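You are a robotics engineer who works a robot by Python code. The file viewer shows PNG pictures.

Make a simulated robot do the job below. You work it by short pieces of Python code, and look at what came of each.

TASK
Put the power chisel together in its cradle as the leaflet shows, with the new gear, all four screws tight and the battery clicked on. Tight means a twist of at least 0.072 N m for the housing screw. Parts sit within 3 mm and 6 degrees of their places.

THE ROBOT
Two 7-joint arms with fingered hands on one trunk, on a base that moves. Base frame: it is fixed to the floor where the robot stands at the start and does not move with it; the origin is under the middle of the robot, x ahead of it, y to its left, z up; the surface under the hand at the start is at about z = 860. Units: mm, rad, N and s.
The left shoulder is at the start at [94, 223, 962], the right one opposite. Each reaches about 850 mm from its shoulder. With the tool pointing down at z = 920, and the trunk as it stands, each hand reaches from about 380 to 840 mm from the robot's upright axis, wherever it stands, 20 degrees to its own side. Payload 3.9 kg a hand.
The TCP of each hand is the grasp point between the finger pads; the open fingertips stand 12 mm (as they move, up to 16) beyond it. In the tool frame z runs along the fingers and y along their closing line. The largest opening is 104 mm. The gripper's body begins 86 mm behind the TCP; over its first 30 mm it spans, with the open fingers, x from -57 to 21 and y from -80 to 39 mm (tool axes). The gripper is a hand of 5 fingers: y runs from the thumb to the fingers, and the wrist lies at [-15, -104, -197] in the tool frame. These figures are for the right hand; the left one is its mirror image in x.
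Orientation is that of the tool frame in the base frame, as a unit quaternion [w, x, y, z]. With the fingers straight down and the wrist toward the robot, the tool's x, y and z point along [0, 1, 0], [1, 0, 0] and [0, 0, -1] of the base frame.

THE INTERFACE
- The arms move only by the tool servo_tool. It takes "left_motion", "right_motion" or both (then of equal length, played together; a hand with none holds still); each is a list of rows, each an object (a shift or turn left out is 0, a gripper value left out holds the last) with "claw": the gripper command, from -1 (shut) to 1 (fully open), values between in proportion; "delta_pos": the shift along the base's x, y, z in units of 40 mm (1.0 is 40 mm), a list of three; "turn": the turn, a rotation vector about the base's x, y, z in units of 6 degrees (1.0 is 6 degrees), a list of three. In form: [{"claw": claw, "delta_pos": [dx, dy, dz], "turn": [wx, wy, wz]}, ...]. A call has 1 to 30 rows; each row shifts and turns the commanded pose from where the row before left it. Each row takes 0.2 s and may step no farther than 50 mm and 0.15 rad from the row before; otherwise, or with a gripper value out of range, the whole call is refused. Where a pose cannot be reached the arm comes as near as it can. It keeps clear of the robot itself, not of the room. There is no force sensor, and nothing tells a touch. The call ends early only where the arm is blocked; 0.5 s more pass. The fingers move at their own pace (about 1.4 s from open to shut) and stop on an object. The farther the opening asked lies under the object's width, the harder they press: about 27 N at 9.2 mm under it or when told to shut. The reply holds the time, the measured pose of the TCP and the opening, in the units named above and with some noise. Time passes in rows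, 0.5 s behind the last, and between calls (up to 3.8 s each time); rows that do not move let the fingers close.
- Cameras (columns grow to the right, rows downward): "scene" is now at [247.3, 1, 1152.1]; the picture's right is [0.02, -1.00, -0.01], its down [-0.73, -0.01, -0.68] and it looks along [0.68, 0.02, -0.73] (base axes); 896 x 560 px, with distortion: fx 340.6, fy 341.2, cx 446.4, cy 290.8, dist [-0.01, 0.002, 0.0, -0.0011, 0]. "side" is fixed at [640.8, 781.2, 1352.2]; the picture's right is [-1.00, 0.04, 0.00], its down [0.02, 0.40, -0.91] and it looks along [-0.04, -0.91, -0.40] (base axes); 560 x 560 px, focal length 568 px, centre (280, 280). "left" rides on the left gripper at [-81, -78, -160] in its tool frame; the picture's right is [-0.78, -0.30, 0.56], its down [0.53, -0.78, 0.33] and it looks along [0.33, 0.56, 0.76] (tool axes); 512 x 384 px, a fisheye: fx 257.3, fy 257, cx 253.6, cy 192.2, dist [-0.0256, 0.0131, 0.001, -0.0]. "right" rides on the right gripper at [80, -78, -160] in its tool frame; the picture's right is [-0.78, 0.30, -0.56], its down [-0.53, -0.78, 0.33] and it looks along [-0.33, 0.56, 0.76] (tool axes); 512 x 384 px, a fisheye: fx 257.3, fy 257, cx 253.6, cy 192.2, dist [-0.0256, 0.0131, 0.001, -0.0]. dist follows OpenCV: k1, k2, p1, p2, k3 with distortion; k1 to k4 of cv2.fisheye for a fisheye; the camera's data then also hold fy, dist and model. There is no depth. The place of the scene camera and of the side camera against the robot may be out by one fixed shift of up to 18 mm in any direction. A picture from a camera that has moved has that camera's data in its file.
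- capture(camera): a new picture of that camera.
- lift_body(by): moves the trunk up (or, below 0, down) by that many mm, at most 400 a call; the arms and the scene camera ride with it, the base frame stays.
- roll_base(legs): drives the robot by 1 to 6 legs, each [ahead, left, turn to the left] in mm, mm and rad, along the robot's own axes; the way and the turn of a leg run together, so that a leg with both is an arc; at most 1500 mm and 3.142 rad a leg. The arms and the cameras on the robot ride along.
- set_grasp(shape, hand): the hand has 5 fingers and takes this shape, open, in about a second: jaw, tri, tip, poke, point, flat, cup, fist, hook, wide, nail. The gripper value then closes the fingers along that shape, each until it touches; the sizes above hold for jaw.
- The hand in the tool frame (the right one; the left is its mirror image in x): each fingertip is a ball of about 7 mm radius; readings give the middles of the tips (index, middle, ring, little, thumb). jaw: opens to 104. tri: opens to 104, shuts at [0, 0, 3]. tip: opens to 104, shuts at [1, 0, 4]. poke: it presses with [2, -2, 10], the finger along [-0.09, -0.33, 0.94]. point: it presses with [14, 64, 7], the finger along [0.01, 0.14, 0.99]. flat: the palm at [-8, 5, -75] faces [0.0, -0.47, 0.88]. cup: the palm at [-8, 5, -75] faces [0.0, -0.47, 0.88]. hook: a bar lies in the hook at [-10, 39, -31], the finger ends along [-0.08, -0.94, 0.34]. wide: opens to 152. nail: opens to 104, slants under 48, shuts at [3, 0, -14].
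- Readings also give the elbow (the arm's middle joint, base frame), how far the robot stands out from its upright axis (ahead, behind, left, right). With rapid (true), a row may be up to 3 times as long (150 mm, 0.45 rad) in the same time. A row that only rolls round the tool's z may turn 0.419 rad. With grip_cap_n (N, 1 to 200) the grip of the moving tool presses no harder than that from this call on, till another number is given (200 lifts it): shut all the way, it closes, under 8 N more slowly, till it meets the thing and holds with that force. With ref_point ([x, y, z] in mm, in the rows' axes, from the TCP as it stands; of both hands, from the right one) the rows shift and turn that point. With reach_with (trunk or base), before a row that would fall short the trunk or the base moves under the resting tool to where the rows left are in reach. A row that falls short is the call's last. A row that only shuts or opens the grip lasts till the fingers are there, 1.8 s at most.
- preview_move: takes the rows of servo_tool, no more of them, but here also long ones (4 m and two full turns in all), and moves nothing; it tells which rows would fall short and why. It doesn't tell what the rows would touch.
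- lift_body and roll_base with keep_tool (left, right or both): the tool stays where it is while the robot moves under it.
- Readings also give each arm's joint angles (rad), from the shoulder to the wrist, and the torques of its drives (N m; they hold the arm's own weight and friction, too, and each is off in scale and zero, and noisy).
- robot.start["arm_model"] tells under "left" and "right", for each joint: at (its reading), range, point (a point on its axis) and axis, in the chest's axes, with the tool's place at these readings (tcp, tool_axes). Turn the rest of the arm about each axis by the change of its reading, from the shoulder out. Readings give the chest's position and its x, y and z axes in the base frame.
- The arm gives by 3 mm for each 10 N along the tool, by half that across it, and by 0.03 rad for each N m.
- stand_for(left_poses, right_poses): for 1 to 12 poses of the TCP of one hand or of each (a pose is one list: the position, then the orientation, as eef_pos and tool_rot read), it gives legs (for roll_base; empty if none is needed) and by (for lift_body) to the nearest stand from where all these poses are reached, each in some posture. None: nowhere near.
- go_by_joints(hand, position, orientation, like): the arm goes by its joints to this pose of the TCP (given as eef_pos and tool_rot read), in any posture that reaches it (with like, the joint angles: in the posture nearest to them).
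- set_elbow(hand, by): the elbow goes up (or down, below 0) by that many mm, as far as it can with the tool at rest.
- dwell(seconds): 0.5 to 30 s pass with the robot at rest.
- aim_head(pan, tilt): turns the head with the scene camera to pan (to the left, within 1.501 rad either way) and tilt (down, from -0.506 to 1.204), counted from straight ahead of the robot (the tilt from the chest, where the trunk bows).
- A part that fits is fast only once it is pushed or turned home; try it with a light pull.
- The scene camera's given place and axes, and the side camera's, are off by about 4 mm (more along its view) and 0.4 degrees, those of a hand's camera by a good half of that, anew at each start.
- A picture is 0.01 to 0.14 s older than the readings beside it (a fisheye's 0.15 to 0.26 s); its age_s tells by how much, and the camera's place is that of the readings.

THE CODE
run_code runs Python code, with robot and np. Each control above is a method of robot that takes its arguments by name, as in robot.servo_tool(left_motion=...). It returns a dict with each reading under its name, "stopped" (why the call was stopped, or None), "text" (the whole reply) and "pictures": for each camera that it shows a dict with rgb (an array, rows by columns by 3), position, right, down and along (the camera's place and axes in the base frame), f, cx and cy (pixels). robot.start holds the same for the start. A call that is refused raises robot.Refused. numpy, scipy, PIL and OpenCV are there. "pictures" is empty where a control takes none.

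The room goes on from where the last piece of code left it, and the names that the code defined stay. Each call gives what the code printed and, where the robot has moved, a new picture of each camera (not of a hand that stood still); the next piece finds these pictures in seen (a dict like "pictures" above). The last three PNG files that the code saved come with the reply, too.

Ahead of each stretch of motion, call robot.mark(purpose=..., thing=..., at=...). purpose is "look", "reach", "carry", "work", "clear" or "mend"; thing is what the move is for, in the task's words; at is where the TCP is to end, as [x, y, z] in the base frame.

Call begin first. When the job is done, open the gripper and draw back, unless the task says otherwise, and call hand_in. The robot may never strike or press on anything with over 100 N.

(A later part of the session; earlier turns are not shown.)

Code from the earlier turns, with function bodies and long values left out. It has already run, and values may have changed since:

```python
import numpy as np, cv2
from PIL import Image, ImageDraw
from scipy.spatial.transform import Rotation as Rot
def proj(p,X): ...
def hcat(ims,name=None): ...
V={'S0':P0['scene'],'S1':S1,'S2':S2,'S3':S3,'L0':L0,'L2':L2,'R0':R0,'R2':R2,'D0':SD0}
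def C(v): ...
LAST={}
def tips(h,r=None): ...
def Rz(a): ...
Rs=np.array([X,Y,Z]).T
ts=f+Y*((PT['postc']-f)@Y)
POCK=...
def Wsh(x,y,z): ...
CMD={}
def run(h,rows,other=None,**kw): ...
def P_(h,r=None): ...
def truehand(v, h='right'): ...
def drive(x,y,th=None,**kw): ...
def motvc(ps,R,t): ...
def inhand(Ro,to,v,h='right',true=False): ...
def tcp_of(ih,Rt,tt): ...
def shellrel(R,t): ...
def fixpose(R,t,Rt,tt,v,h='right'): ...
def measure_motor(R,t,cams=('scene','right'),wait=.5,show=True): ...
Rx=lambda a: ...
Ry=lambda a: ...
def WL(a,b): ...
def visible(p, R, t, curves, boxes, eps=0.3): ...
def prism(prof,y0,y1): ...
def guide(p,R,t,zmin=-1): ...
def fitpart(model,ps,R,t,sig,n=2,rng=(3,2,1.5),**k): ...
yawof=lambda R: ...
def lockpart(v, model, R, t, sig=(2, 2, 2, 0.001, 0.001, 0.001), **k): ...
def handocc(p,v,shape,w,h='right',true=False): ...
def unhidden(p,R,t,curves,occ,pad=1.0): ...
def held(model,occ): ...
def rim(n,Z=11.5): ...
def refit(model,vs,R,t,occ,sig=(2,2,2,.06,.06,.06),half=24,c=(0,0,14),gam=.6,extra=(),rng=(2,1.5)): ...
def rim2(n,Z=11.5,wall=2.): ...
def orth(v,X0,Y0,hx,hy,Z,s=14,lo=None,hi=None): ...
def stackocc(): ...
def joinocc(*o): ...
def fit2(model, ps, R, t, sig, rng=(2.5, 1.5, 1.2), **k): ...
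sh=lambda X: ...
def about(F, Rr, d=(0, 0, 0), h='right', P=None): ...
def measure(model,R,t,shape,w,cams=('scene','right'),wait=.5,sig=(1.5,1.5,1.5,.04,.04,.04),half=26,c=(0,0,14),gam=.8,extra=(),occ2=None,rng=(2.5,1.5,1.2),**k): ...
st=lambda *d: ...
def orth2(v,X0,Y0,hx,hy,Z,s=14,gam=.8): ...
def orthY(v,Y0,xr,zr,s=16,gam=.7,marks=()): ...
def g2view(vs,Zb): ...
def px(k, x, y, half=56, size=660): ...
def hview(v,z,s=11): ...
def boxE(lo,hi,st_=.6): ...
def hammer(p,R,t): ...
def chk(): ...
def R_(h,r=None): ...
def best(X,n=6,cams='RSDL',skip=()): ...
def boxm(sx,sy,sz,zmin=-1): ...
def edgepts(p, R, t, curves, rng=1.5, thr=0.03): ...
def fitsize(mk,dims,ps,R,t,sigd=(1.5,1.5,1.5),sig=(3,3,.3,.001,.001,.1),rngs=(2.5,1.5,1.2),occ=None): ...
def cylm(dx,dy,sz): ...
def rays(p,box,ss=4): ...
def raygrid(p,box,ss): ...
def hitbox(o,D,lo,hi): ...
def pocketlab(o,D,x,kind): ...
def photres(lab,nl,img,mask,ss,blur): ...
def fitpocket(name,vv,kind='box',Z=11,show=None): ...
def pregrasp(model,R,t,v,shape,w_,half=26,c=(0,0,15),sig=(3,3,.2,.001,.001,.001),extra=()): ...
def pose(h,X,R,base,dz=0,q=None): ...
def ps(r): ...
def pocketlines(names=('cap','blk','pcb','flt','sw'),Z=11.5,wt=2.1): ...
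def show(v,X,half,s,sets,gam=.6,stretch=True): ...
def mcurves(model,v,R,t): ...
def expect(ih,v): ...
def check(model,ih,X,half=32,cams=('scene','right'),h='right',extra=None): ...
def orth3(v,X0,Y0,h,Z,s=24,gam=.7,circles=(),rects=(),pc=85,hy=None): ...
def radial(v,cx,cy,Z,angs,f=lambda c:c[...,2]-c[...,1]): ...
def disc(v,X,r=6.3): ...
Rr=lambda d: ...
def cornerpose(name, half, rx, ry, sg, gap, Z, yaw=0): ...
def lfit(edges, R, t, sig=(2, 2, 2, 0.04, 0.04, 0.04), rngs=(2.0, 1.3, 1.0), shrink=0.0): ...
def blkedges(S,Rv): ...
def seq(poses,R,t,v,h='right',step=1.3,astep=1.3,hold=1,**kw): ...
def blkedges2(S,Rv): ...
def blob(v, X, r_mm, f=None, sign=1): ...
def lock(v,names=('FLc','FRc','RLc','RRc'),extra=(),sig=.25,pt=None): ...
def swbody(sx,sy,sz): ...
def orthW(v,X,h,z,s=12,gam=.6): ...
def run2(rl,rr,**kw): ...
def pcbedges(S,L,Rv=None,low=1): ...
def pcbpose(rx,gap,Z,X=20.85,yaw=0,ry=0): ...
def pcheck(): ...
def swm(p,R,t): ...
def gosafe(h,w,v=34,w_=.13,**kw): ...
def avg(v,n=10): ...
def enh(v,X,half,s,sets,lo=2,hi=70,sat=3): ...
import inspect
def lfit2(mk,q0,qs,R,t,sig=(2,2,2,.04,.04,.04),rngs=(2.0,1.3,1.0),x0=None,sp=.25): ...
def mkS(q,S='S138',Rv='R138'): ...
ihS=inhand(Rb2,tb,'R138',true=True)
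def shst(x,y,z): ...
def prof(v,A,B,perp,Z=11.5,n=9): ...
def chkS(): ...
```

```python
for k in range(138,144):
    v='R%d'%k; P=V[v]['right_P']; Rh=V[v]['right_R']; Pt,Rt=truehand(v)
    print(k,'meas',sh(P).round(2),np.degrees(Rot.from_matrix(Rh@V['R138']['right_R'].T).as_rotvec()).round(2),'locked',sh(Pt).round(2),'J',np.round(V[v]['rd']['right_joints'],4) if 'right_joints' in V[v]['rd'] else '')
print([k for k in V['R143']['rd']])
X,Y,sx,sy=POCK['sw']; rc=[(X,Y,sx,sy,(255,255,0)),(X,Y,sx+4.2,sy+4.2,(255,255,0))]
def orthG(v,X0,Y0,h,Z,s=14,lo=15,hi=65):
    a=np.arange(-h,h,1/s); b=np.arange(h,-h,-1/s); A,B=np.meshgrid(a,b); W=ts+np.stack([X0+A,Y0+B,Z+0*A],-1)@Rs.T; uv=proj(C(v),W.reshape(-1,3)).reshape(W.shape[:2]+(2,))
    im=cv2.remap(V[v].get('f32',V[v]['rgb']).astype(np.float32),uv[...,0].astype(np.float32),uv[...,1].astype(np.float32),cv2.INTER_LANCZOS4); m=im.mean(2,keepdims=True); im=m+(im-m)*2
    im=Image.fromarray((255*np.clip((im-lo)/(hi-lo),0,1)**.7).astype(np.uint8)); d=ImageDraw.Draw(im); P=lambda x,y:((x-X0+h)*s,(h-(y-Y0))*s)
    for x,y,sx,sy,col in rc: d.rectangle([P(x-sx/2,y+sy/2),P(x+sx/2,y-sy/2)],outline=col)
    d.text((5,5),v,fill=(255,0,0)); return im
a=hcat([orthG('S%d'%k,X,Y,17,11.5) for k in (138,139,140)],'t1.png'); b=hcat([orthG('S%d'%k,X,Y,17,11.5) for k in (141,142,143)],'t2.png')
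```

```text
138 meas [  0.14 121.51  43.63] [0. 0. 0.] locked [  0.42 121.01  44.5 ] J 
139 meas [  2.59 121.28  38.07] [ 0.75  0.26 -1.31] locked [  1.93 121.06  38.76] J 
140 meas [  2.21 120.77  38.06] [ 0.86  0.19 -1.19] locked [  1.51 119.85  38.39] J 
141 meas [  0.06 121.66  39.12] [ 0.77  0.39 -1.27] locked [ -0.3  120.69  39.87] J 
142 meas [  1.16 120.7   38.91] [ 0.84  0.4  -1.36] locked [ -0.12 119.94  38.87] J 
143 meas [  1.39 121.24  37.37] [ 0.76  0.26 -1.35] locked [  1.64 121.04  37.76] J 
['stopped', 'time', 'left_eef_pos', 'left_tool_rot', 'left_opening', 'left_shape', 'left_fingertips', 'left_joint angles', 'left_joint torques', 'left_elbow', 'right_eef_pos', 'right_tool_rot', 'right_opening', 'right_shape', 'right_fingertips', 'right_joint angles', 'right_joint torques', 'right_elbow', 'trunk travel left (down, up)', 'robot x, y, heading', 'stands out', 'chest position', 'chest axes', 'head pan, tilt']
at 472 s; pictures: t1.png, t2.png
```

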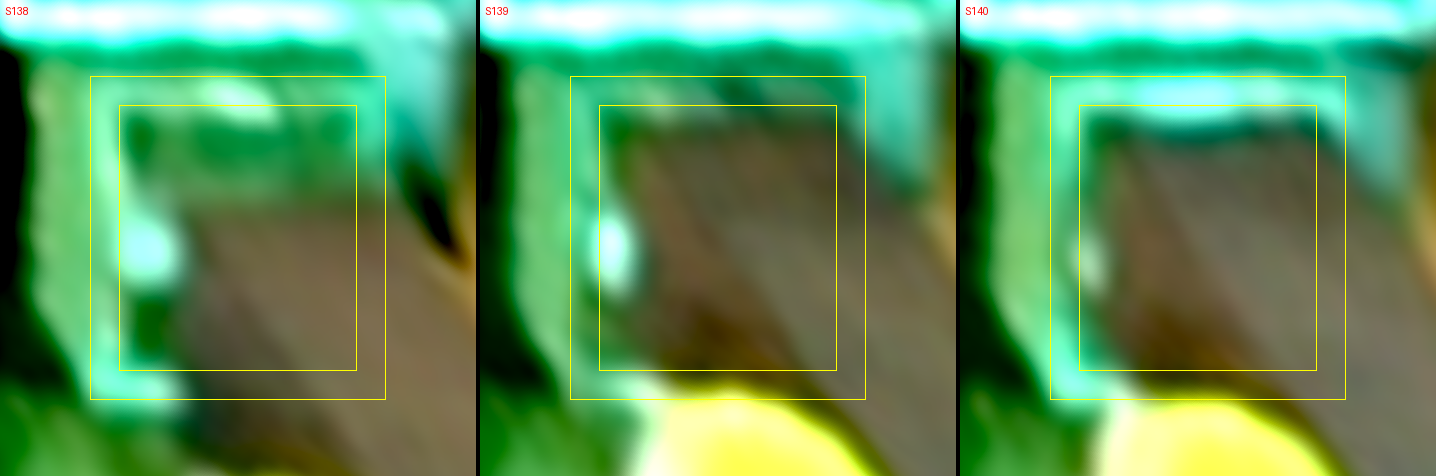

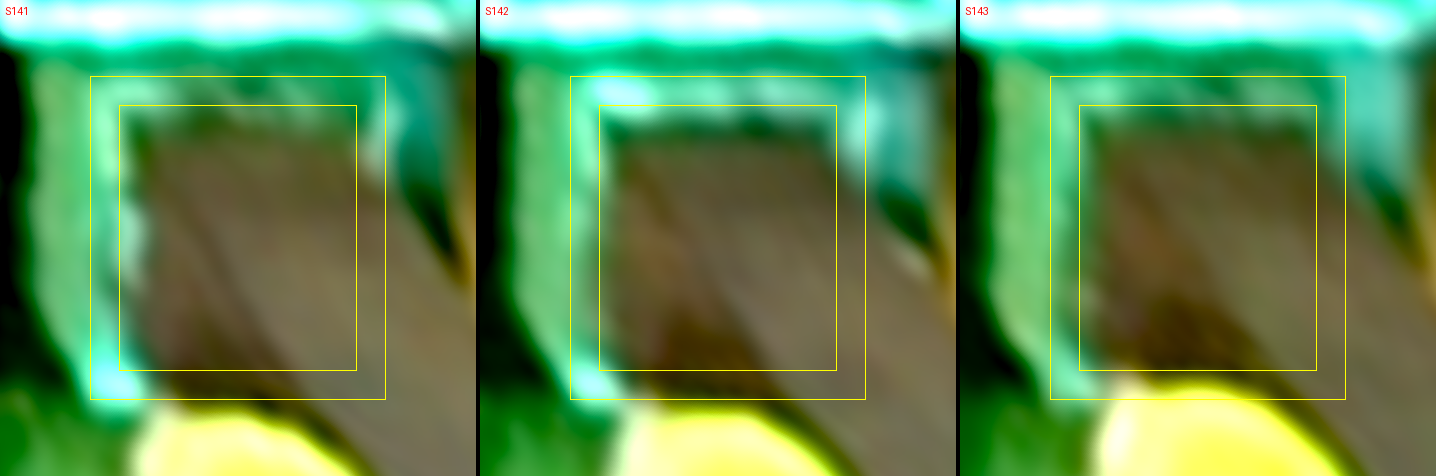

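```python
r=run('right',[shst(0,0,1.5),shst(0,0,1.4),shst(-.2,-1.3,0),shst(0,0,0),shst(0,-.1,-1.3),shst(0,0,-1.3),shst(0,0,-1.0),shst(0,0,0)])
vs,Rc_,tc_=chkS(); print(sh(P_('right')))
```

```text
views ['S144', 'R144']
S144 5 holes; px before [ 0.3  0.3  0.4 -0.1  0.5  0.1  0.4  0.1  0.4  0.2] after [-0.   0.2  0.1 -0.2  0.  -0.   0.   0.  -0.   0.1]
R144 2 holes; px before [-1.5  0.1 -0.9 -0.2] after [-0.2  0.   0.1 -0. ]
expected shell xyz [  0.24 121.78  11.58] rot xyz deg [4.63 4.88 0.12]
hand [  1.95 119.23  38.25] true-cmd [-0.   -3.33  4.25] open 11.1 torques [3.41, -2.91, 3.72, -0.76, -0.16, -0.08, -0.21]
res {0: [0.2, 0.3], 1: [0.5], 2: [0.1, 0.6, -0.2], 3: [-0.2, -0.1, 0.2], 4: [0.3], 5: [0.4, -0.2, -0.0], 6: [-0.4], 7: [-0.4], 8: [-0.2], 9: [-0.1, -0.1], 10: [-0.1], 11: [0.2, -0.3], 12: [-0.0], 13: [-0.3, -0.2], 14: [-0.1, -0.1], 15: [-0.1, -0.1], 16: [0.0, 0.1], 17: [0.0, -0.0]}
sd [0.29 0.33 0.2  0.47 0.4  0.93 0.01 0.01 0.01 0.01 0.01 0.01] q [ 7.92  8.93 33.4   4.94  5.84 48.3 ]
shell xyz [  0.48 122.55  11.29] rot xyz deg [5.03 5.62 0.57]
 corners [array([  8.5, 113.7,   9.7]), array([  8.4, 131.6,  11.3]), array([ -7.5, 131.4,  12.9]), array([ -7.4, 113.5,  11.3])]
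[  2.75 118.59  37.33]
at 474 s; pictures: scene, side, a.png, b.png
```

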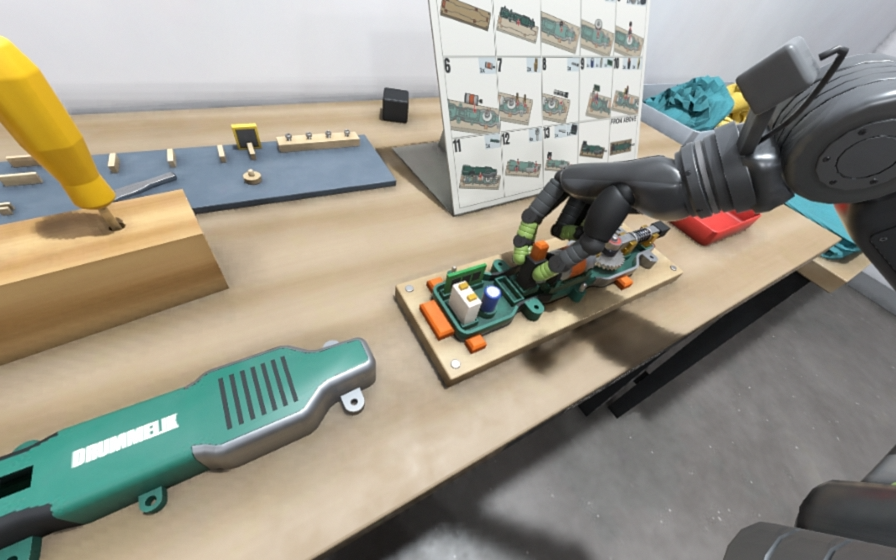

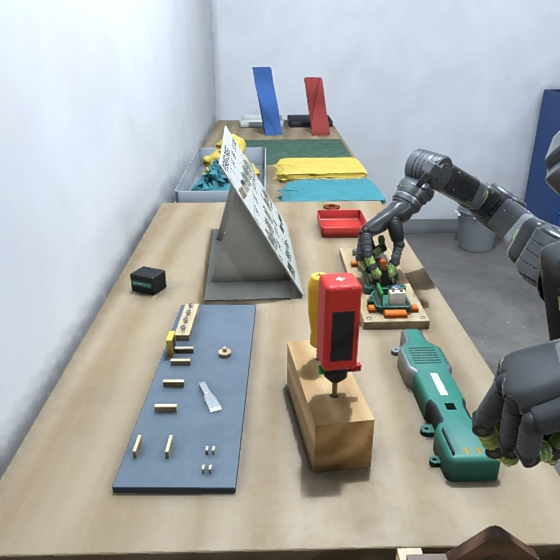

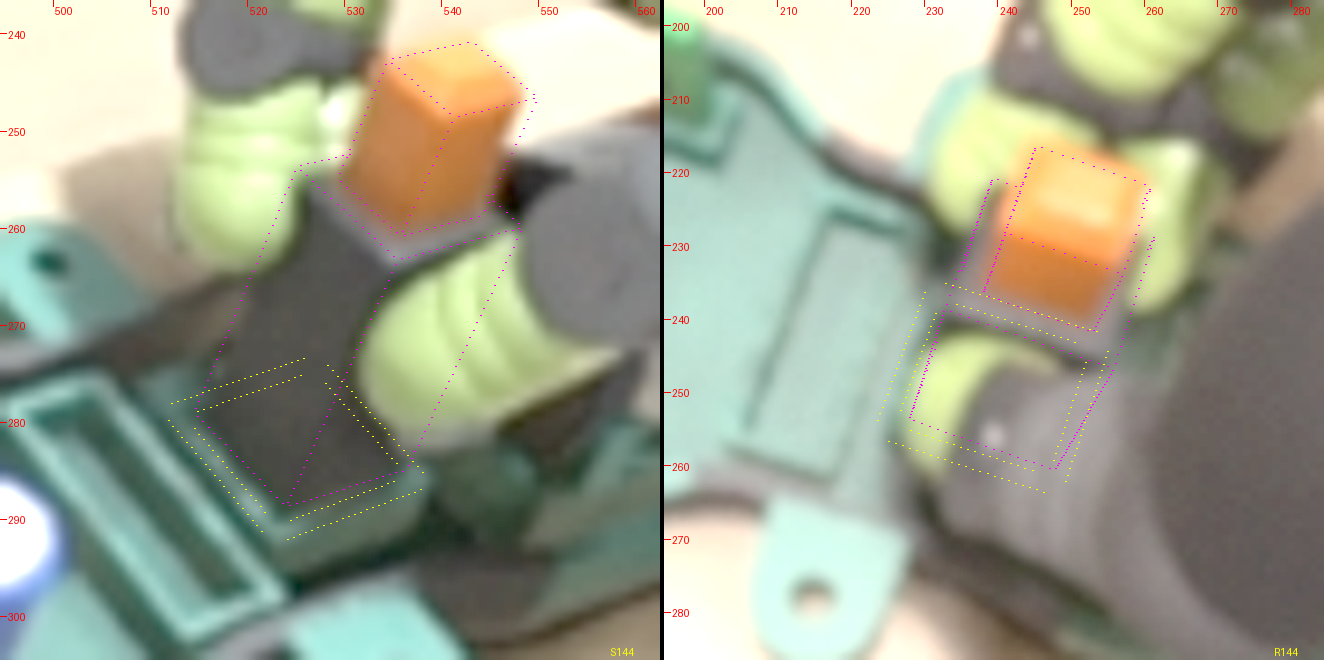

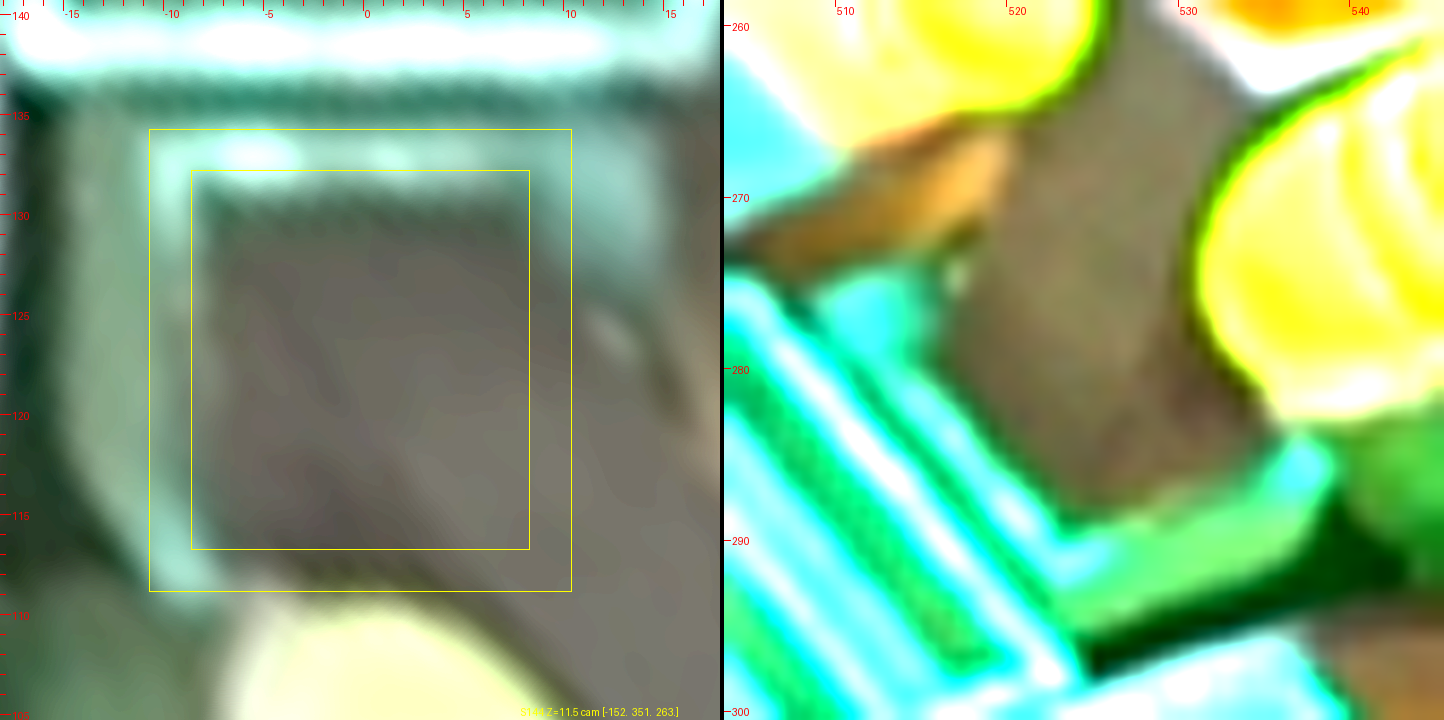

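```python
def orthP(v,R,t,z,h=12,s=28,lo=None,hi=None,rects=()):
    a=np.arange(-h,h,1/s); b=np.arange(h,-h,-1/s); A,B=np.meshgrid(a,b); W=t+np.stack([A,B,z+0*A],-1)@R.T; uv=proj(C(v),W.reshape(-1,3)).reshape(W.shape[:2]+(2,))
    im=cv2.remap(V[v].get('f32',V[v]['rgb']).astype(np.float32),uv[...,0].astype(np.float32),uv[...,1].astype(np.float32),cv2.INTER_LANCZOS4)
    lo=np.percentile(im,1) if lo is None else lo; hi=np.percentile(im,99) if hi is None else hi
    im=Image.fromarray((255*np.clip((im-lo)/(hi-lo),0,1)**.7).astype(np.uint8)); d=ImageDraw.Draw(im); P=lambda x,y:((x+h)*s,(h-y)*s)
    for sx,sy,col in rects: d.rectangle([P(-sx/2,sy/2),P(sx/2,-sy/2)],outline=col)
    d.text((5,5),v,fill=(255,0,0)); return im
R0_=Rs@Rx(5)@Ry(5.6)
hcat([orthP('R144',R0_,tc_,33.4,rects=[(16,18,(0,255,0)),(10,11.7,(0,255,0))],hi=130),orthP('R144',R0_,tc_,48.3,rects=[(10,11.7,(0,255,0))])],'a.png')
hcat([orthP('S144',R0_,tc_,33.4,rects=[(16,18,(0,255,0)),(10,11.7,(0,255,0))],hi=130),orthP('S144',R0_,tc_,48.3,rects=[(10,11.7,(0,255,0))])],'b.png')
for k in range(138,145):
    S_,Rv_='S%d'%k,'R%d'%k; Re,te=expect(ihS,Rv_)
    R,t,q=lfit2(lambda q:mkS(q,S_,Rv_),(7.92,8.93,33.4,4.94,5.84,48.3),(.01,)*6,Re,te,sig=(1.5,1.5,1.5,.04,.04,.2))
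```

```text
res {0: [0.4, 0.4, 0.0], 1: [-0.1], 2: [-0.2, -0.5, 0.4], 3: [0.1, 0.0, 0.1], 4: [0.1], 5: [-0.1, -0.4, -0.1], 6: [-0.2], 7: [-0.2], 8: [-0.2], 9: [-0.2, -0.2], 10: [-0.2], 11: [0.0, -0.2], 12: [-0.1, 0.2], 13: [-0.2, -0.0], 14: [-0.1, -0.0], 15: [0.2, 0.4], 16: [0.1, 0.0], 17: [0.0, 0.1]}
sd [0.27 0.31 0.2  0.44 0.41 1.12 0.01 0.01 0.01 0.01 0.01 0.01] q [ 7.92  8.93 33.4   4.94  5.84 48.3 ]
shell xyz [ -1.01 123.45  18.14] rot xyz deg [3.99 4.05 3.12]
res {0: [0.3, 0.3, -0.0], 1: [-0.0], 2: [-0.0, 0.0, -0.4, -0.7], 3: [0.0, 0.1, 0.2], 4: [-0.0], 5: [-0.1, -0.4, -0.0], 6: [-0.3, 0.0], 7: [-0.2], 8: [-0.2], 9: [-0.2, -0.2], 10: [-0.2], 11: [0.1, -0.1], 12: [-0.8, 0.1], 13: [-0.1, -0.1], 14: [-0.1, -0.0], 15: [0.2, 0.3], 16: [0.1, 0.0], 17: [0.0, 0.0]}
sd [0.23 0.29 0.19 0.44 0.35 1.03 0.01 0.01 0.01 0.01 0.01 0.01] q [ 7.92  8.93 33.4   4.94  5.84 48.3 ]
shell xyz [  0.64 123.87  12.05] rot xyz deg [5.06 4.17 2.08]
res {0: [0.3, 0.4, 0.1], 1: [0.0], 2: [-0.1, 0.3, -0.1, -0.2], 3: [-0.0, 0.0, 0.1], 4: [0.1], 5: [-0.1, -0.4, -0.1], 6: [-0.5], 7: [-0.4], 8: [-0.2], 9: [-0.2, -0.1], 10: [-0.5], 11: [0.1, -0.0], 12: [-0.8, 0.1], 13: [-0.2, -0.1], 14: [-0.0, 0.0], 15: [0.1, 0.3], 16: [0.1, 0.1], 17: [0.0, 0.1]}
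sd [0.25 0.34 0.24 0.48 0.37 1.16 0.01 0.01 0.01 0.01 0.01 0.01] q [ 7.92  8.93 33.4   4.94  5.84 48.3 ]
shell xyz [  1.14 122.61  11.15] rot xyz deg [6.14 2.87 1.01]
res {0: [0.3, 0.4, 0.1], 1: [-0.3], 2: [-0.7, -0.2, 0.7, -0.3], 3: [0.0, 0.3], 4: [0.0, -0.6], 5: [-0.1, -0.3, 0.3], 6: [-0.3, 0.5], 7: [-0.1], 8: [-0.2], 9: [-0.3, -0.3], 10: [-0.2], 11: [-0.1, -0.3], 12: [-0.0], 13: [-0.0, 0.1], 14: [0.0, 0.0], 15: [0.2, 0.5], 16: [-0.1, -0.0], 17: [0.1, 0.2]}
sd [0.28 0.35 0.22 0.53 0.45 1.33 0.01 0.01 0.01 0.01 0.01 0.01] q [ 7.92  8.93 33.4   4.94  5.84 48.3 ]
shell xyz [ -1.25 123.75  13.1 ] rot xyz deg [5.25 3.73 2.91]
res {0: [0.4, 0.1, -0.1], 1: [-0.2], 2: [0.1, -0.1, -0.3], 3: [-0.1, 0.1, 0.3], 4: [-0.1, 0.3], 5: [0.3, -0.1, 0.1], 6: [], 7: [-0.2], 8: [-0.2], 9: [-0.4, -0.4], 10: [-0.0], 11: [-0.1, -0.5], 12: [-0.4], 13: [0.1, 0.1], 14: [-0.0, -0.0], 15: [0.4, 0.4], 16: [-0.1, -0.1], 17: [0.1, 0.1]}
sd [0.26 0.32 0.22 0.46 0.45 1.49 0.01 0.01 0.01 0.01 0.01 0.01] q [ 7.92  8.93 33.4   4.94  5.84 48.3 ]
shell xyz [ -1.77 123.46  12.24] rot xyz deg [5.55 5.3  0.31]
res {0: [0.2, 0.4], 1: [0.1], 2: [0.3, -0.5], 3: [-0.4, 0.0, 0.3], 4: [0.5], 5: [0.0, -0.2, 0.1], 6: [-0.4], 7: [], 8: [-0.3], 9: [-0.3, -0.2], 10: [-0.2], 11: [-0.0, -0.2], 12: [-0.8, 0.0], 13: [-0.2, -0.1], 14: [-0.1, -0.0], 15: [0.1, 0.3], 16: [0.1, 0.1], 17: [-0.0, -0.1]}
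sd [0.38 0.38 0.22 0.55 0.54 1.2  0.01 0.01 0.01 0.01 0.01 0.01] q [ 7.92  8.93 33.4   4.94  5.84 48.3 ]
shell xyz [ -0.23 123.08  11.77] rot xyz deg [2.95 5.09 2.52]
res {0: [0.2, 0.2], 1: [0.4], 2: [0.1, 0.6, -0.0], 3: [-0.3, -0.1, 0.2], 4: [0.7, 0.1], 5: [0.1, -0.3, 0.1], 6: [-0.5], 7: [-0.4], 8: [-0.2], 9: [-0.1, -0.1], 10: [-0.1], 11: [0.1, -0.2], 12: [-0.8, 0.1], 13: [-0.3, -0.2], 14: [-0.1, -0.0], 15: [-0.1, -0.0], 16: [0.0, 0.1], 17: [0.0, -0.0]}
sd [0.26 0.37 0.22 0.54 0.38 1.3  0.01 0.01 0.01 0.01 0.01 0.01] q [ 7.92  8.93 33.4   4.94  5.84 48.3 ]
shell xyz [  0.29 122.73  11.34] rot xyz deg [5.19 5.78 2.22]
at 474 s; pictures: a.png, b.png
```

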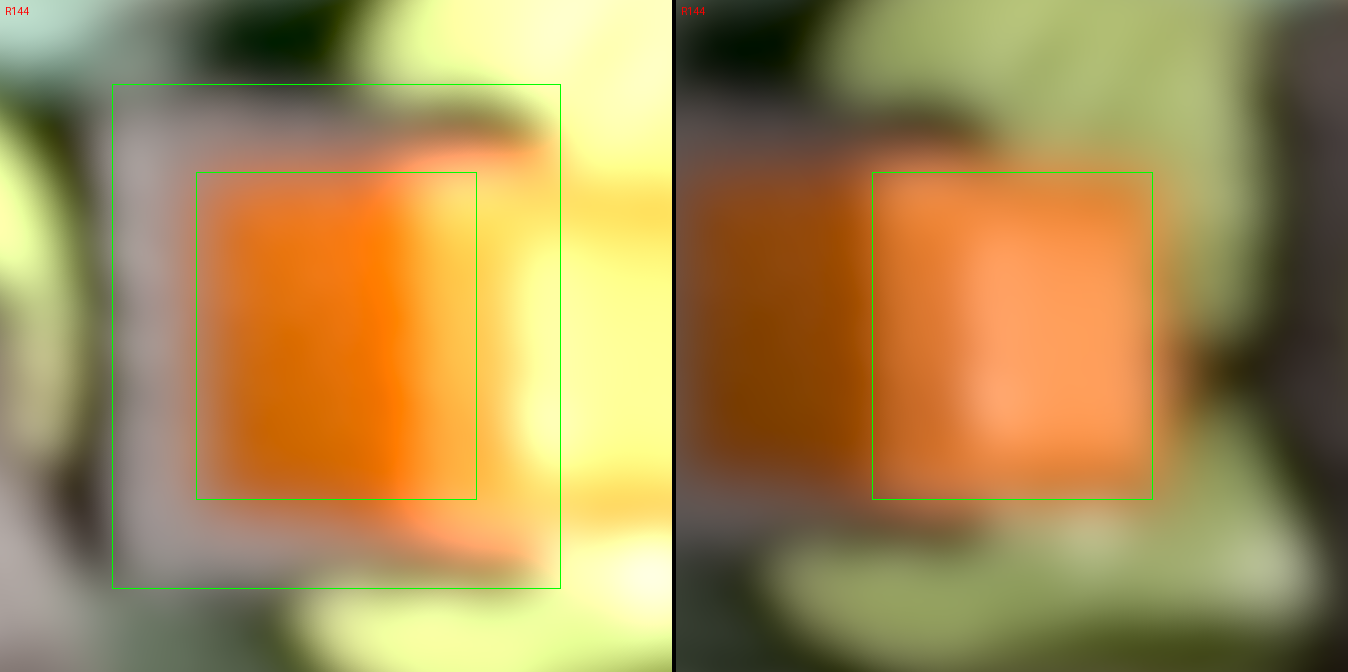

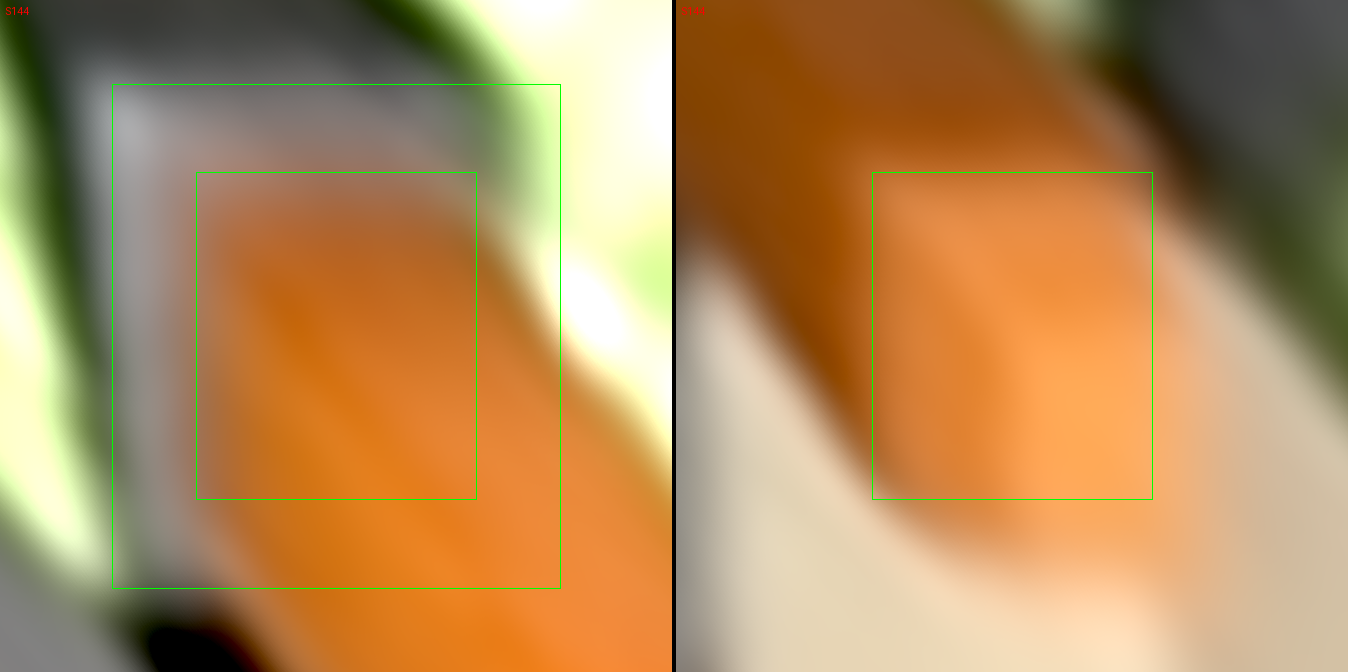

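```python
F=tc_.copy()
P0=truehand('R144')[0]
q,Rq=about(F,Rz(-2.3),P=P0)
d=q-CMD['right'][0]
r=run('right',[shst(0,.4,1.8),shst(0,.4,1.7),{'delta_pos':[float(x) for x in d/80],'turn':[0,0,-2.3/12]},{'delta_pos':[float(x) for x in d/80],'turn':[0,0,-2.3/12]},shst(0,0,0)])
def chkS():
    vs,Re,te=check(swm,ihS,Wsh(0,123,28),half=36,extra=pocketlines(['sw']))
    for v in vs: avg(v,8)
    S_,Rv_=vs
    R,t,q=lfit2(lambda q:mkS(q,S_,Rv_),(7.92,8.93,33.4,4.94,5.84,48.3),(.01,)*6,Re,te,sig=(1.5,1.5,1.5,.04,.04,.06))
    print(' corners',[sh(t+R@np.array([a*8,b*9,0])).round(1) for a,b in((1,-1),(1,1),(-1,1),(-1,-1))],'enc',sh(P_('right')).round(2))
    X,Y,sx,sy=POCK['sw']
    hcat([orthG(S_,X,Y,17,11.5,s=19),orthP(Rv_,Rs@Rx(5)@Ry(5),t,33.4,s=27,rects=[(16,18,(0,255,0)),(10,11.7,(0,255,0))],hi=130)],'b.png')
    return vs,R,t
ihS=inhand(Rs@Rz(2.2)@Rx(5)@Ry(4.6),Wsh(-1.3,123.5,12.9),'R141',true=True)
vs,Rc_,tc_=chkS()
```

```text
views ['S145', 'R145']
S145 5 holes; px before [ 0.3  0.3  0.2 -0.1  0.4  0.2  0.3  0.1  0.4  0.2] after [ 0.1  0.1 -0.1 -0.2 -0.   0.1  0.  -0.   0.1  0.1]
R145 2 holes; px before [0.6 1.2 0.8 0.6] after [-0.1  0.1  0.1 -0.1]
expected shell xyz [ -0.26 122.29  13.05] rot xyz deg [5.   4.86 0.43]
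hand [  0.76 119.44  40.02] true-cmd [-1.06 -3.84  2.51] open 11.1 torques [4.77, -2.94, 4.76, -1.34, 0.02, 0.99, -0.06]
res {0: [0.3, 0.4, -0.5], 1: [0.1], 2: [-0.5, 0.3, -0.5], 3: [0.0, 0.2, 0.4], 4: [0.0], 5: [-0.0, -0.4, -0.1], 6: [], 7: [0.1], 8: [-0.4], 9: [-0.2, -0.2], 10: [-0.0], 11: [0.0, -0.2], 12: [-0.7, 0.2], 13: [-0.3, -0.2], 14: [-0.0, -0.1], 15: [0.1, 0.2], 16: [0.0, 0.1], 17: [0.0, -0.0]}
sd [0.28 0.35 0.22 0.53 0.4  1.1  0.01 0.01 0.01 0.01 0.01 0.01] q [ 7.92  8.93 33.4   4.94  5.84 48.3 ]
shell xyz [ -0.23 123.87  13.12] rot xyz deg [7.69 3.94 0.08]
 corners [array([  7.7, 115. ,  11.4]), array([  7.8, 132.8,  13.8]), array([ -8.2, 132.7,  14.9]), array([ -8.2, 114.9,  12.5])] enc [  1.52 120.81  39.45]
at 475 s; pictures: scene, side, a.png, b.png
```

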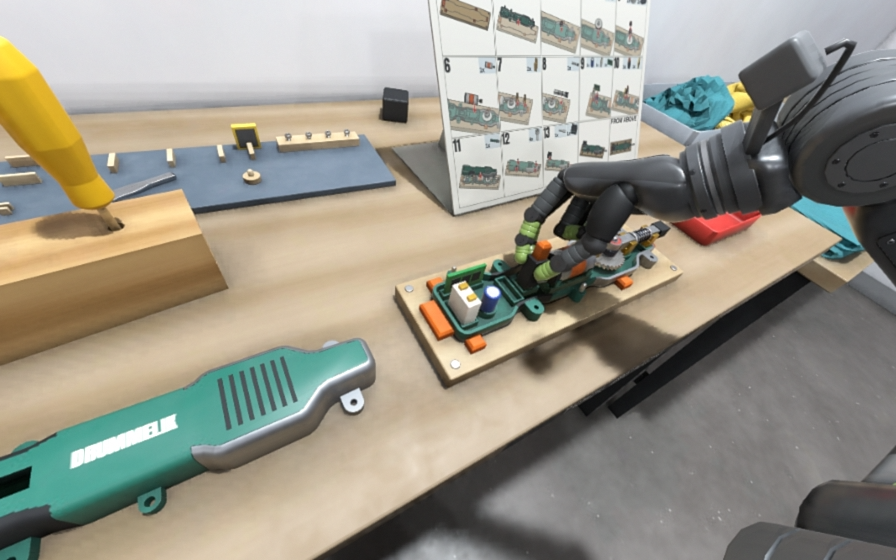

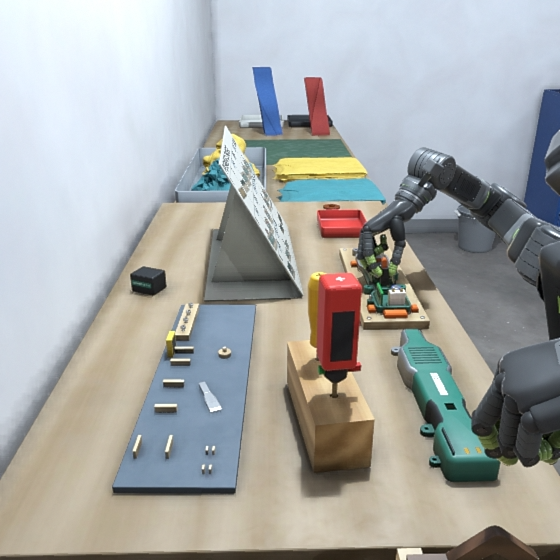

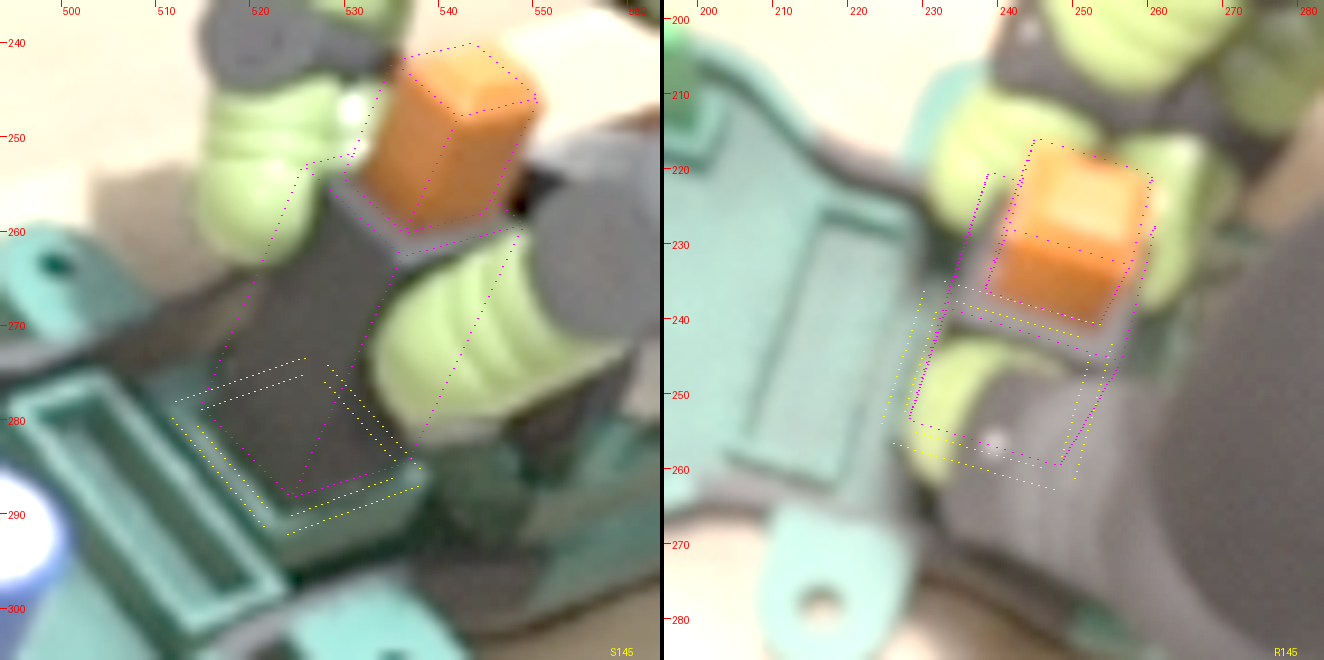

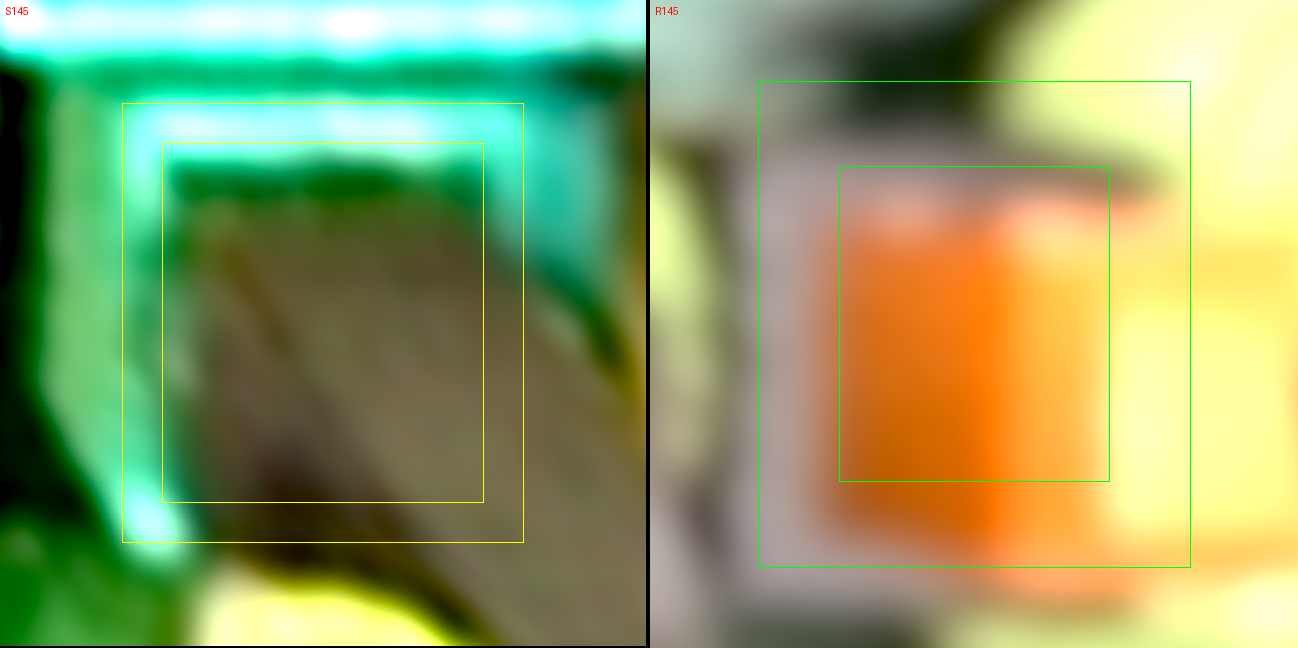

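```python
r=run('right',[shst(-.1,-.3,-1.1),shst(0,-.7,-.5),shst(0,-.2,-1.2),shst(0,0,-1.2),shst(0,0,0)])
vs,Rc_,tc_=chkS()
```

```text
views ['S146', 'R146']
S146 5 holes; px before [ 0.4  0.4  0.4 -0.   0.6  0.1  0.5  0.2  0.4  0.3] after [ 0.   0.2  0.  -0.2  0.1 -0.   0.  -0.  -0.   0.1]
R146 2 holes; px before [0.3 1.4 0.5 0.7] after [-0.   0.2  0.1 -0.1]
expected shell xyz [  0.73 122.04  11.46] rot xyz deg [4.98 4.68 0.47]
hand [  1.67 119.2   38.42] true-cmd [-0.04 -2.9   4.92] open 11.1 torques [2.54, -2.44, 2.28, -0.54, -0.27, -0.82, -0.28]
res {0: [0.2, 0.4, -0.5], 1: [0.5], 2: [-0.3, 0.5, -0.2], 3: [-0.1, 0.1, 0.4], 4: [], 5: [0.3, -0.1, 0.1], 6: [], 7: [-0.1], 8: [-0.3], 9: [-0.1, -0.1], 10: [-0.0], 11: [0.1, -0.1], 12: [-0.8, 0.1], 13: [-0.3, -0.2], 14: [-0.1, -0.1], 15: [-0.2, -0.1], 16: [-0.0, 0.1], 17: [0.0, -0.0]}
sd [0.34 0.35 0.21 0.52 0.52 1.3  0.01 0.01 0.01 0.01 0.01 0.01] q [ 7.92  8.93 33.4   4.94  5.84 48.3 ]
shell xyz [  0.04 123.01  11.93] rot xyz deg [6.98 6.32 0.94]
 corners [array([  8.1, 114.3,  10. ]), array([  7.9, 132.1,  12.2]), array([ -8. , 131.8,  13.9]), array([ -7.8, 113.9,  11.7])] enc [  2.62 120.3   37.87]
at 477 s; pictures: scene, side, a.png, b.png
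```

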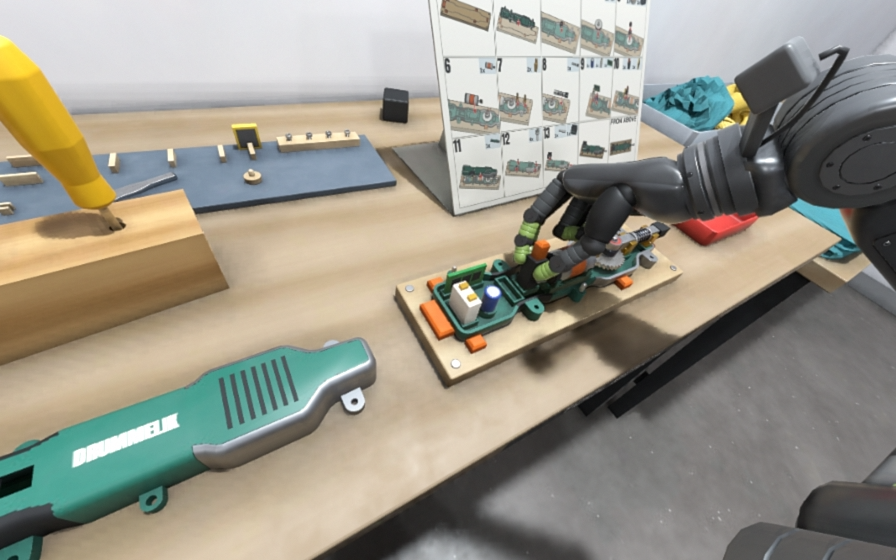

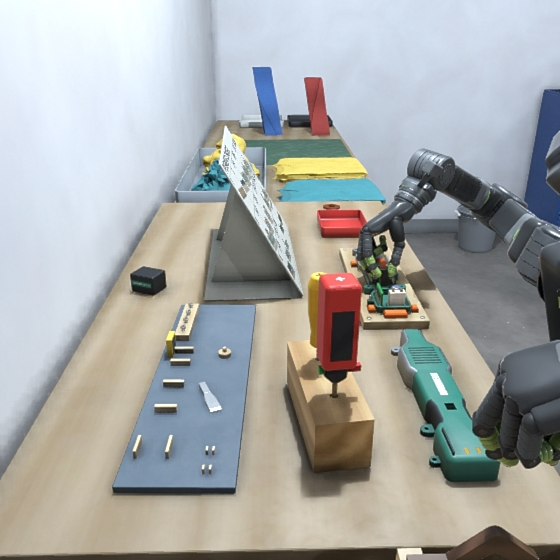

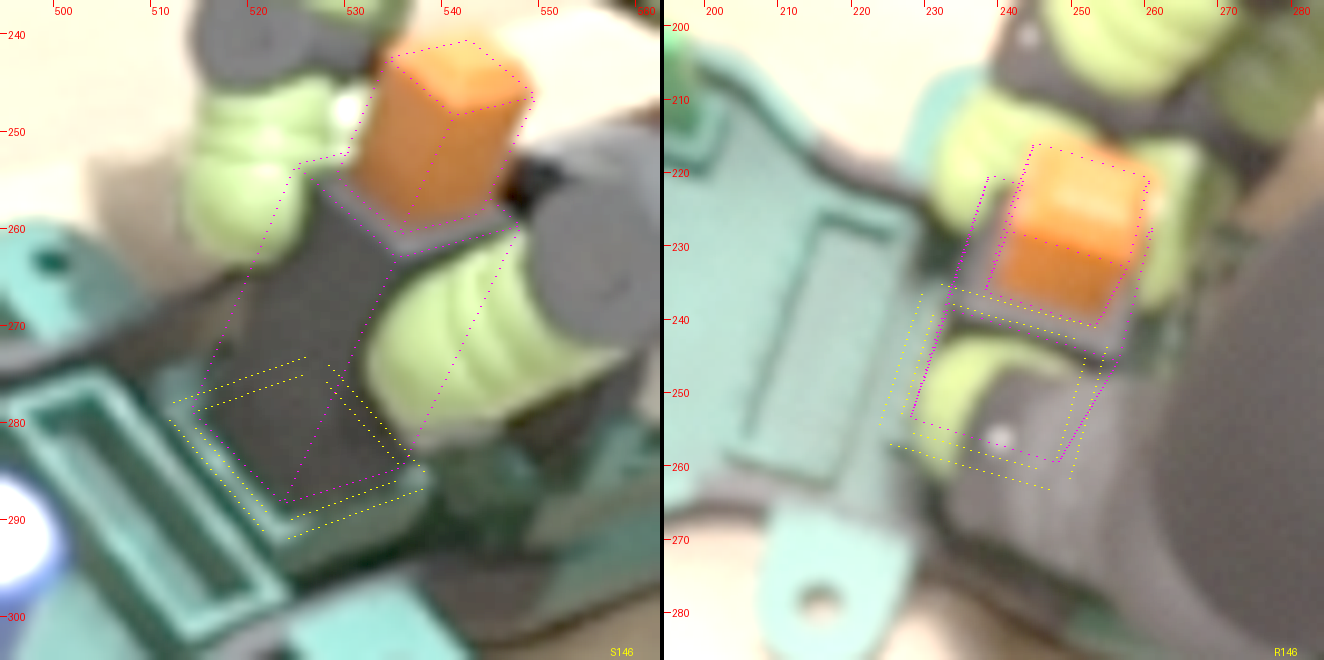

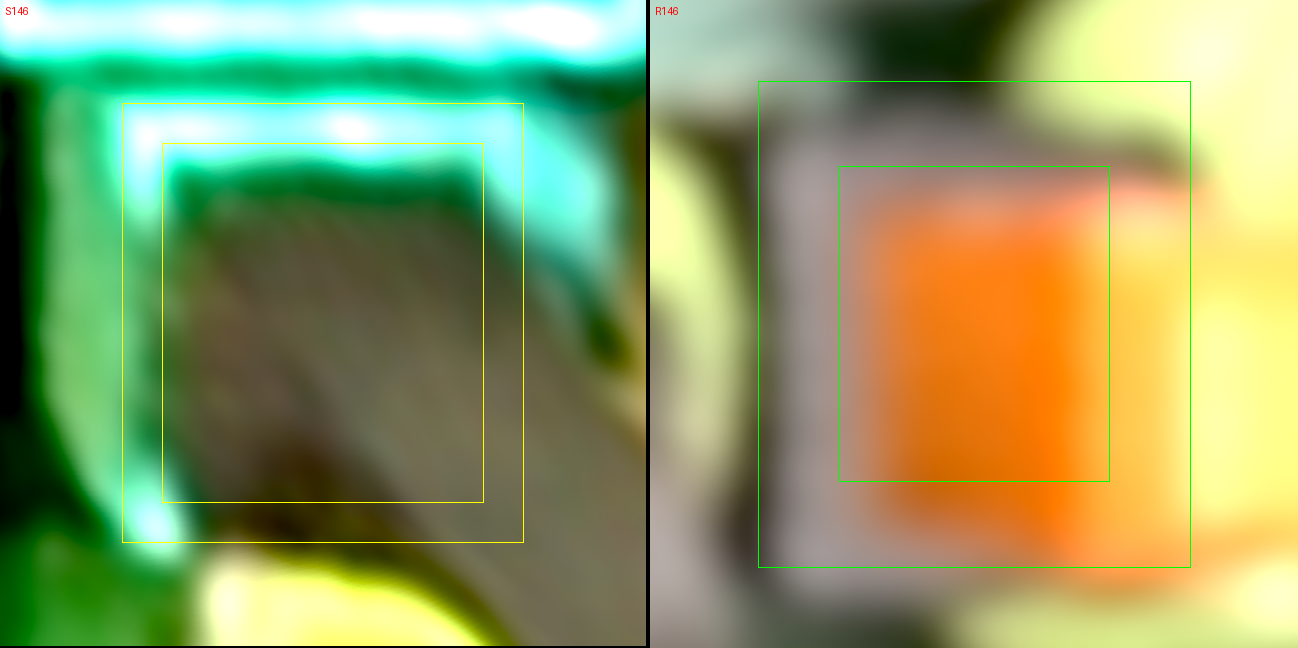

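```python
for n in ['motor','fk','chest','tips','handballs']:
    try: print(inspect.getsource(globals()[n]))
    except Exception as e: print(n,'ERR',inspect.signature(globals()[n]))
print(LAST['right_fingertips']); print(np.round([sh(x) for x in tips('right')],1) if True else '')
print(robot.start['arm_model']['right'].keys() if isinstance(robot.start['arm_model']['right'],dict) else robot.start['arm_model']['right'])
```

```text
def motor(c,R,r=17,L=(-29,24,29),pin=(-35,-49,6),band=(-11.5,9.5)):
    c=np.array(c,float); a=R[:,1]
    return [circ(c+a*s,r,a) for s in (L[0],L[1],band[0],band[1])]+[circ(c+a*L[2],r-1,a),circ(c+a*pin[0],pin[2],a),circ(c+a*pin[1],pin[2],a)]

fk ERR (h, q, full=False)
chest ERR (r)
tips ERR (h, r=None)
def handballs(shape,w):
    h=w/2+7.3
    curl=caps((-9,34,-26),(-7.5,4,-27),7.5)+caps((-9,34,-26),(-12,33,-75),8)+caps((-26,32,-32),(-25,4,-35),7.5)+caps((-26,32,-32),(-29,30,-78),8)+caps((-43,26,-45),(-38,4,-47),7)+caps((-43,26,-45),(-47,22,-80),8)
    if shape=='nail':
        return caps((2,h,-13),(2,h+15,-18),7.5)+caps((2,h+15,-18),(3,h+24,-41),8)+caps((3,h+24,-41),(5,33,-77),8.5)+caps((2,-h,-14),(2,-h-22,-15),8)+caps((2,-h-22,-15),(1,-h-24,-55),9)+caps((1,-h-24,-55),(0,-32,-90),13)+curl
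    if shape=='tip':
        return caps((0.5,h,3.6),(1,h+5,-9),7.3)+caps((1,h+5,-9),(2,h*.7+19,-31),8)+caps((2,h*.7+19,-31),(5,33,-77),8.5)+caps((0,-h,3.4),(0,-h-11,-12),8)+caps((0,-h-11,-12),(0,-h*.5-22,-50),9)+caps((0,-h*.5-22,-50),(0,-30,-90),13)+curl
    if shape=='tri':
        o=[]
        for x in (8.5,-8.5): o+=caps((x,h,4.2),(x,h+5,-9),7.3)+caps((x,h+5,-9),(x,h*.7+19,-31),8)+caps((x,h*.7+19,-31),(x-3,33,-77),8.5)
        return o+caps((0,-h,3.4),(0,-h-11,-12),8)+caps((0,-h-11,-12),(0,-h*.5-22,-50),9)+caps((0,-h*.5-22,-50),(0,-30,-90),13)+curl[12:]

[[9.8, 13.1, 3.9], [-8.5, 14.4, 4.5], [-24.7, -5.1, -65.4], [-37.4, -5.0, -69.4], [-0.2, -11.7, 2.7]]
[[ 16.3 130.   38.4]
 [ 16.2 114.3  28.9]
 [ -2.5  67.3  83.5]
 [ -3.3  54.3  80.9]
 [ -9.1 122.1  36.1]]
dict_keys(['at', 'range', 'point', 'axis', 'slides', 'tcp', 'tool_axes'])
at 477 s; pictures: none, as the robot has not moved
```

```python
def jac(h,rd):
    am=robot.start['arm_model'][h]; q=np.array(rd[h+'_joint angles']); Rc0=np.array(rd['chest axes']).T; pc=np.array(rd['chest position'])
    Rk=np.eye(3); tk=np.zeros(3); A=[];Pn=[]
    for i in range(7):
        a=Rk@np.array(am['axis'][i]); p=Rk@np.array(am['point'][i])+tk; A.append(Rc0@a); Pn.append(Rc0@p+pc)
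        Ri=Rot.from_rotvec(a/np.linalg.norm(a)*(q[i]-am['at'][i])).as_matrix(); Rk=Ri@Rk; tk=Ri@(tk-p)+p
    return np.array(A),np.array(Pn),Rc0@(Rk@np.array(am['tcp'])+tk)+pc
def force(h,rd,tau0,X):
    A,Pn,tcp=jac(h,rd); J=np.cross(A,(np.array(X)-Pn)/1000); d=np.array(rd[h+'_joint torques'])-np.array(tau0)
    w=np.array([1/.35,1/.45,1/.25,1/.2,1/.06,1/.1,1/.04]); F=np.linalg.lstsq(-J*w[:,None],d*w,rcond=None)[0]; return F,(d+J@F)
A,Pn,tcp=jac('right',V['R146']['rd']); print(tcp,P_('right')); print(np.cross(A,(Wsh(0,123,12)-Pn)/1000).round(3))
t0_=np.mean([V['R%d'%k]['rd']['right_joint torques'] for k in (138,141,145)],0)
for k in range(138,147):
    F,res=force('right',V['R%d'%k]['rd'],t0_,Wsh(0,123,12)); print(k,(Rs.T@F).round(1),res.round(2))
print([ (k,V[k]['cam'],sh(C(k)['position']).round()) for k in V if k[1:].isdigit() and 118<=int(k[1:])<=135 and k[0] in 'LR' and np.linalg.norm(sh(C(k)['position'])-[0,122,10])<260])
```

```text
[ 405.39 -197.84  917.59] [ 407.28 -199.25  915.87]
[[ 0.07  0.    0.29]
 [-0.06 -0.24 -0.02]
 [ 0.07 -0.03  0.29]
 [-0.23  0.23 -0.15]
 [-0.16  0.18  0.01]
 [ 0.14  0.13  0.14]
 [ 0.01  0.04  0.03]]
138 [ 0.2 -0.  -0.4] [ 0.31  0.38 -0.11  0.09 -0.01  0.02 -0.  ]
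139 [0.5 0.3 0.4] [ 0.09 -0.11 -0.01  0.02 -0.   -0.01  0.  ]
140 [0.6 0.7 3.6] [-0.04  0.31 -0.02  0.01 -0.01 -0.01  0.03]
141 [ 0.1 -0.  -0.1] [-0.3   0.29  0.11  0.01 -0.    0.01  0.01]
142 [1.1 1.  2.3] [-0.03 -0.13  0.16  0.13 -0.02 -0.02  0.02]
143 [0.8 0.7 3.7] [ 0.   -0.19  0.01 -0.02 -0.   -0.01  0.  ]
144 [1.1 1.8 4.5] [-0.1  -1.23  0.2  -0.04 -0.01 -0.08  0.02]
145 [-0.3  0.   0.5] [-0.01 -0.67  0.01 -0.1   0.01 -0.02 -0.01]
146 [1.4 2.6 8.3] [ 0.12 -1.05 -0.15 -0.28  0.   -0.15  0.08]
[('R118', 'right', array([-68., 139., 223.])), ('R119', 'right', array([-66., 137., 213.])), ('R120', 'right', array([-78., 133., 208.])), ('R121', 'right', array([-60., 135., 217.])), ('R122', 'right', array([-59., 135., 215.])), ('R123', 'right', array([-74., 129., 238.])), ('L126', 'left', array([-64., 133., 215.])), ('L127', 'left', array([-69., 119., 202.])), ('L128', 'left', array([-72., 121., 200.])), ('L129', 'left', array([-71., 119., 199.])), ('L130', 'left', array([-71., 119., 196.])), ('L131', 'left', array([-71., 133., 199.])), ('L132', 'left', array([-72., 132., 200.])), ('L133', 'left', array([-71., 129., 200.])), ('L134', 'left', array([-71., 135., 198.])), ('L135', 'left', array([-68., 136., 239.]))]
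at 477 s; pictures: none, as the robot has not moved
```

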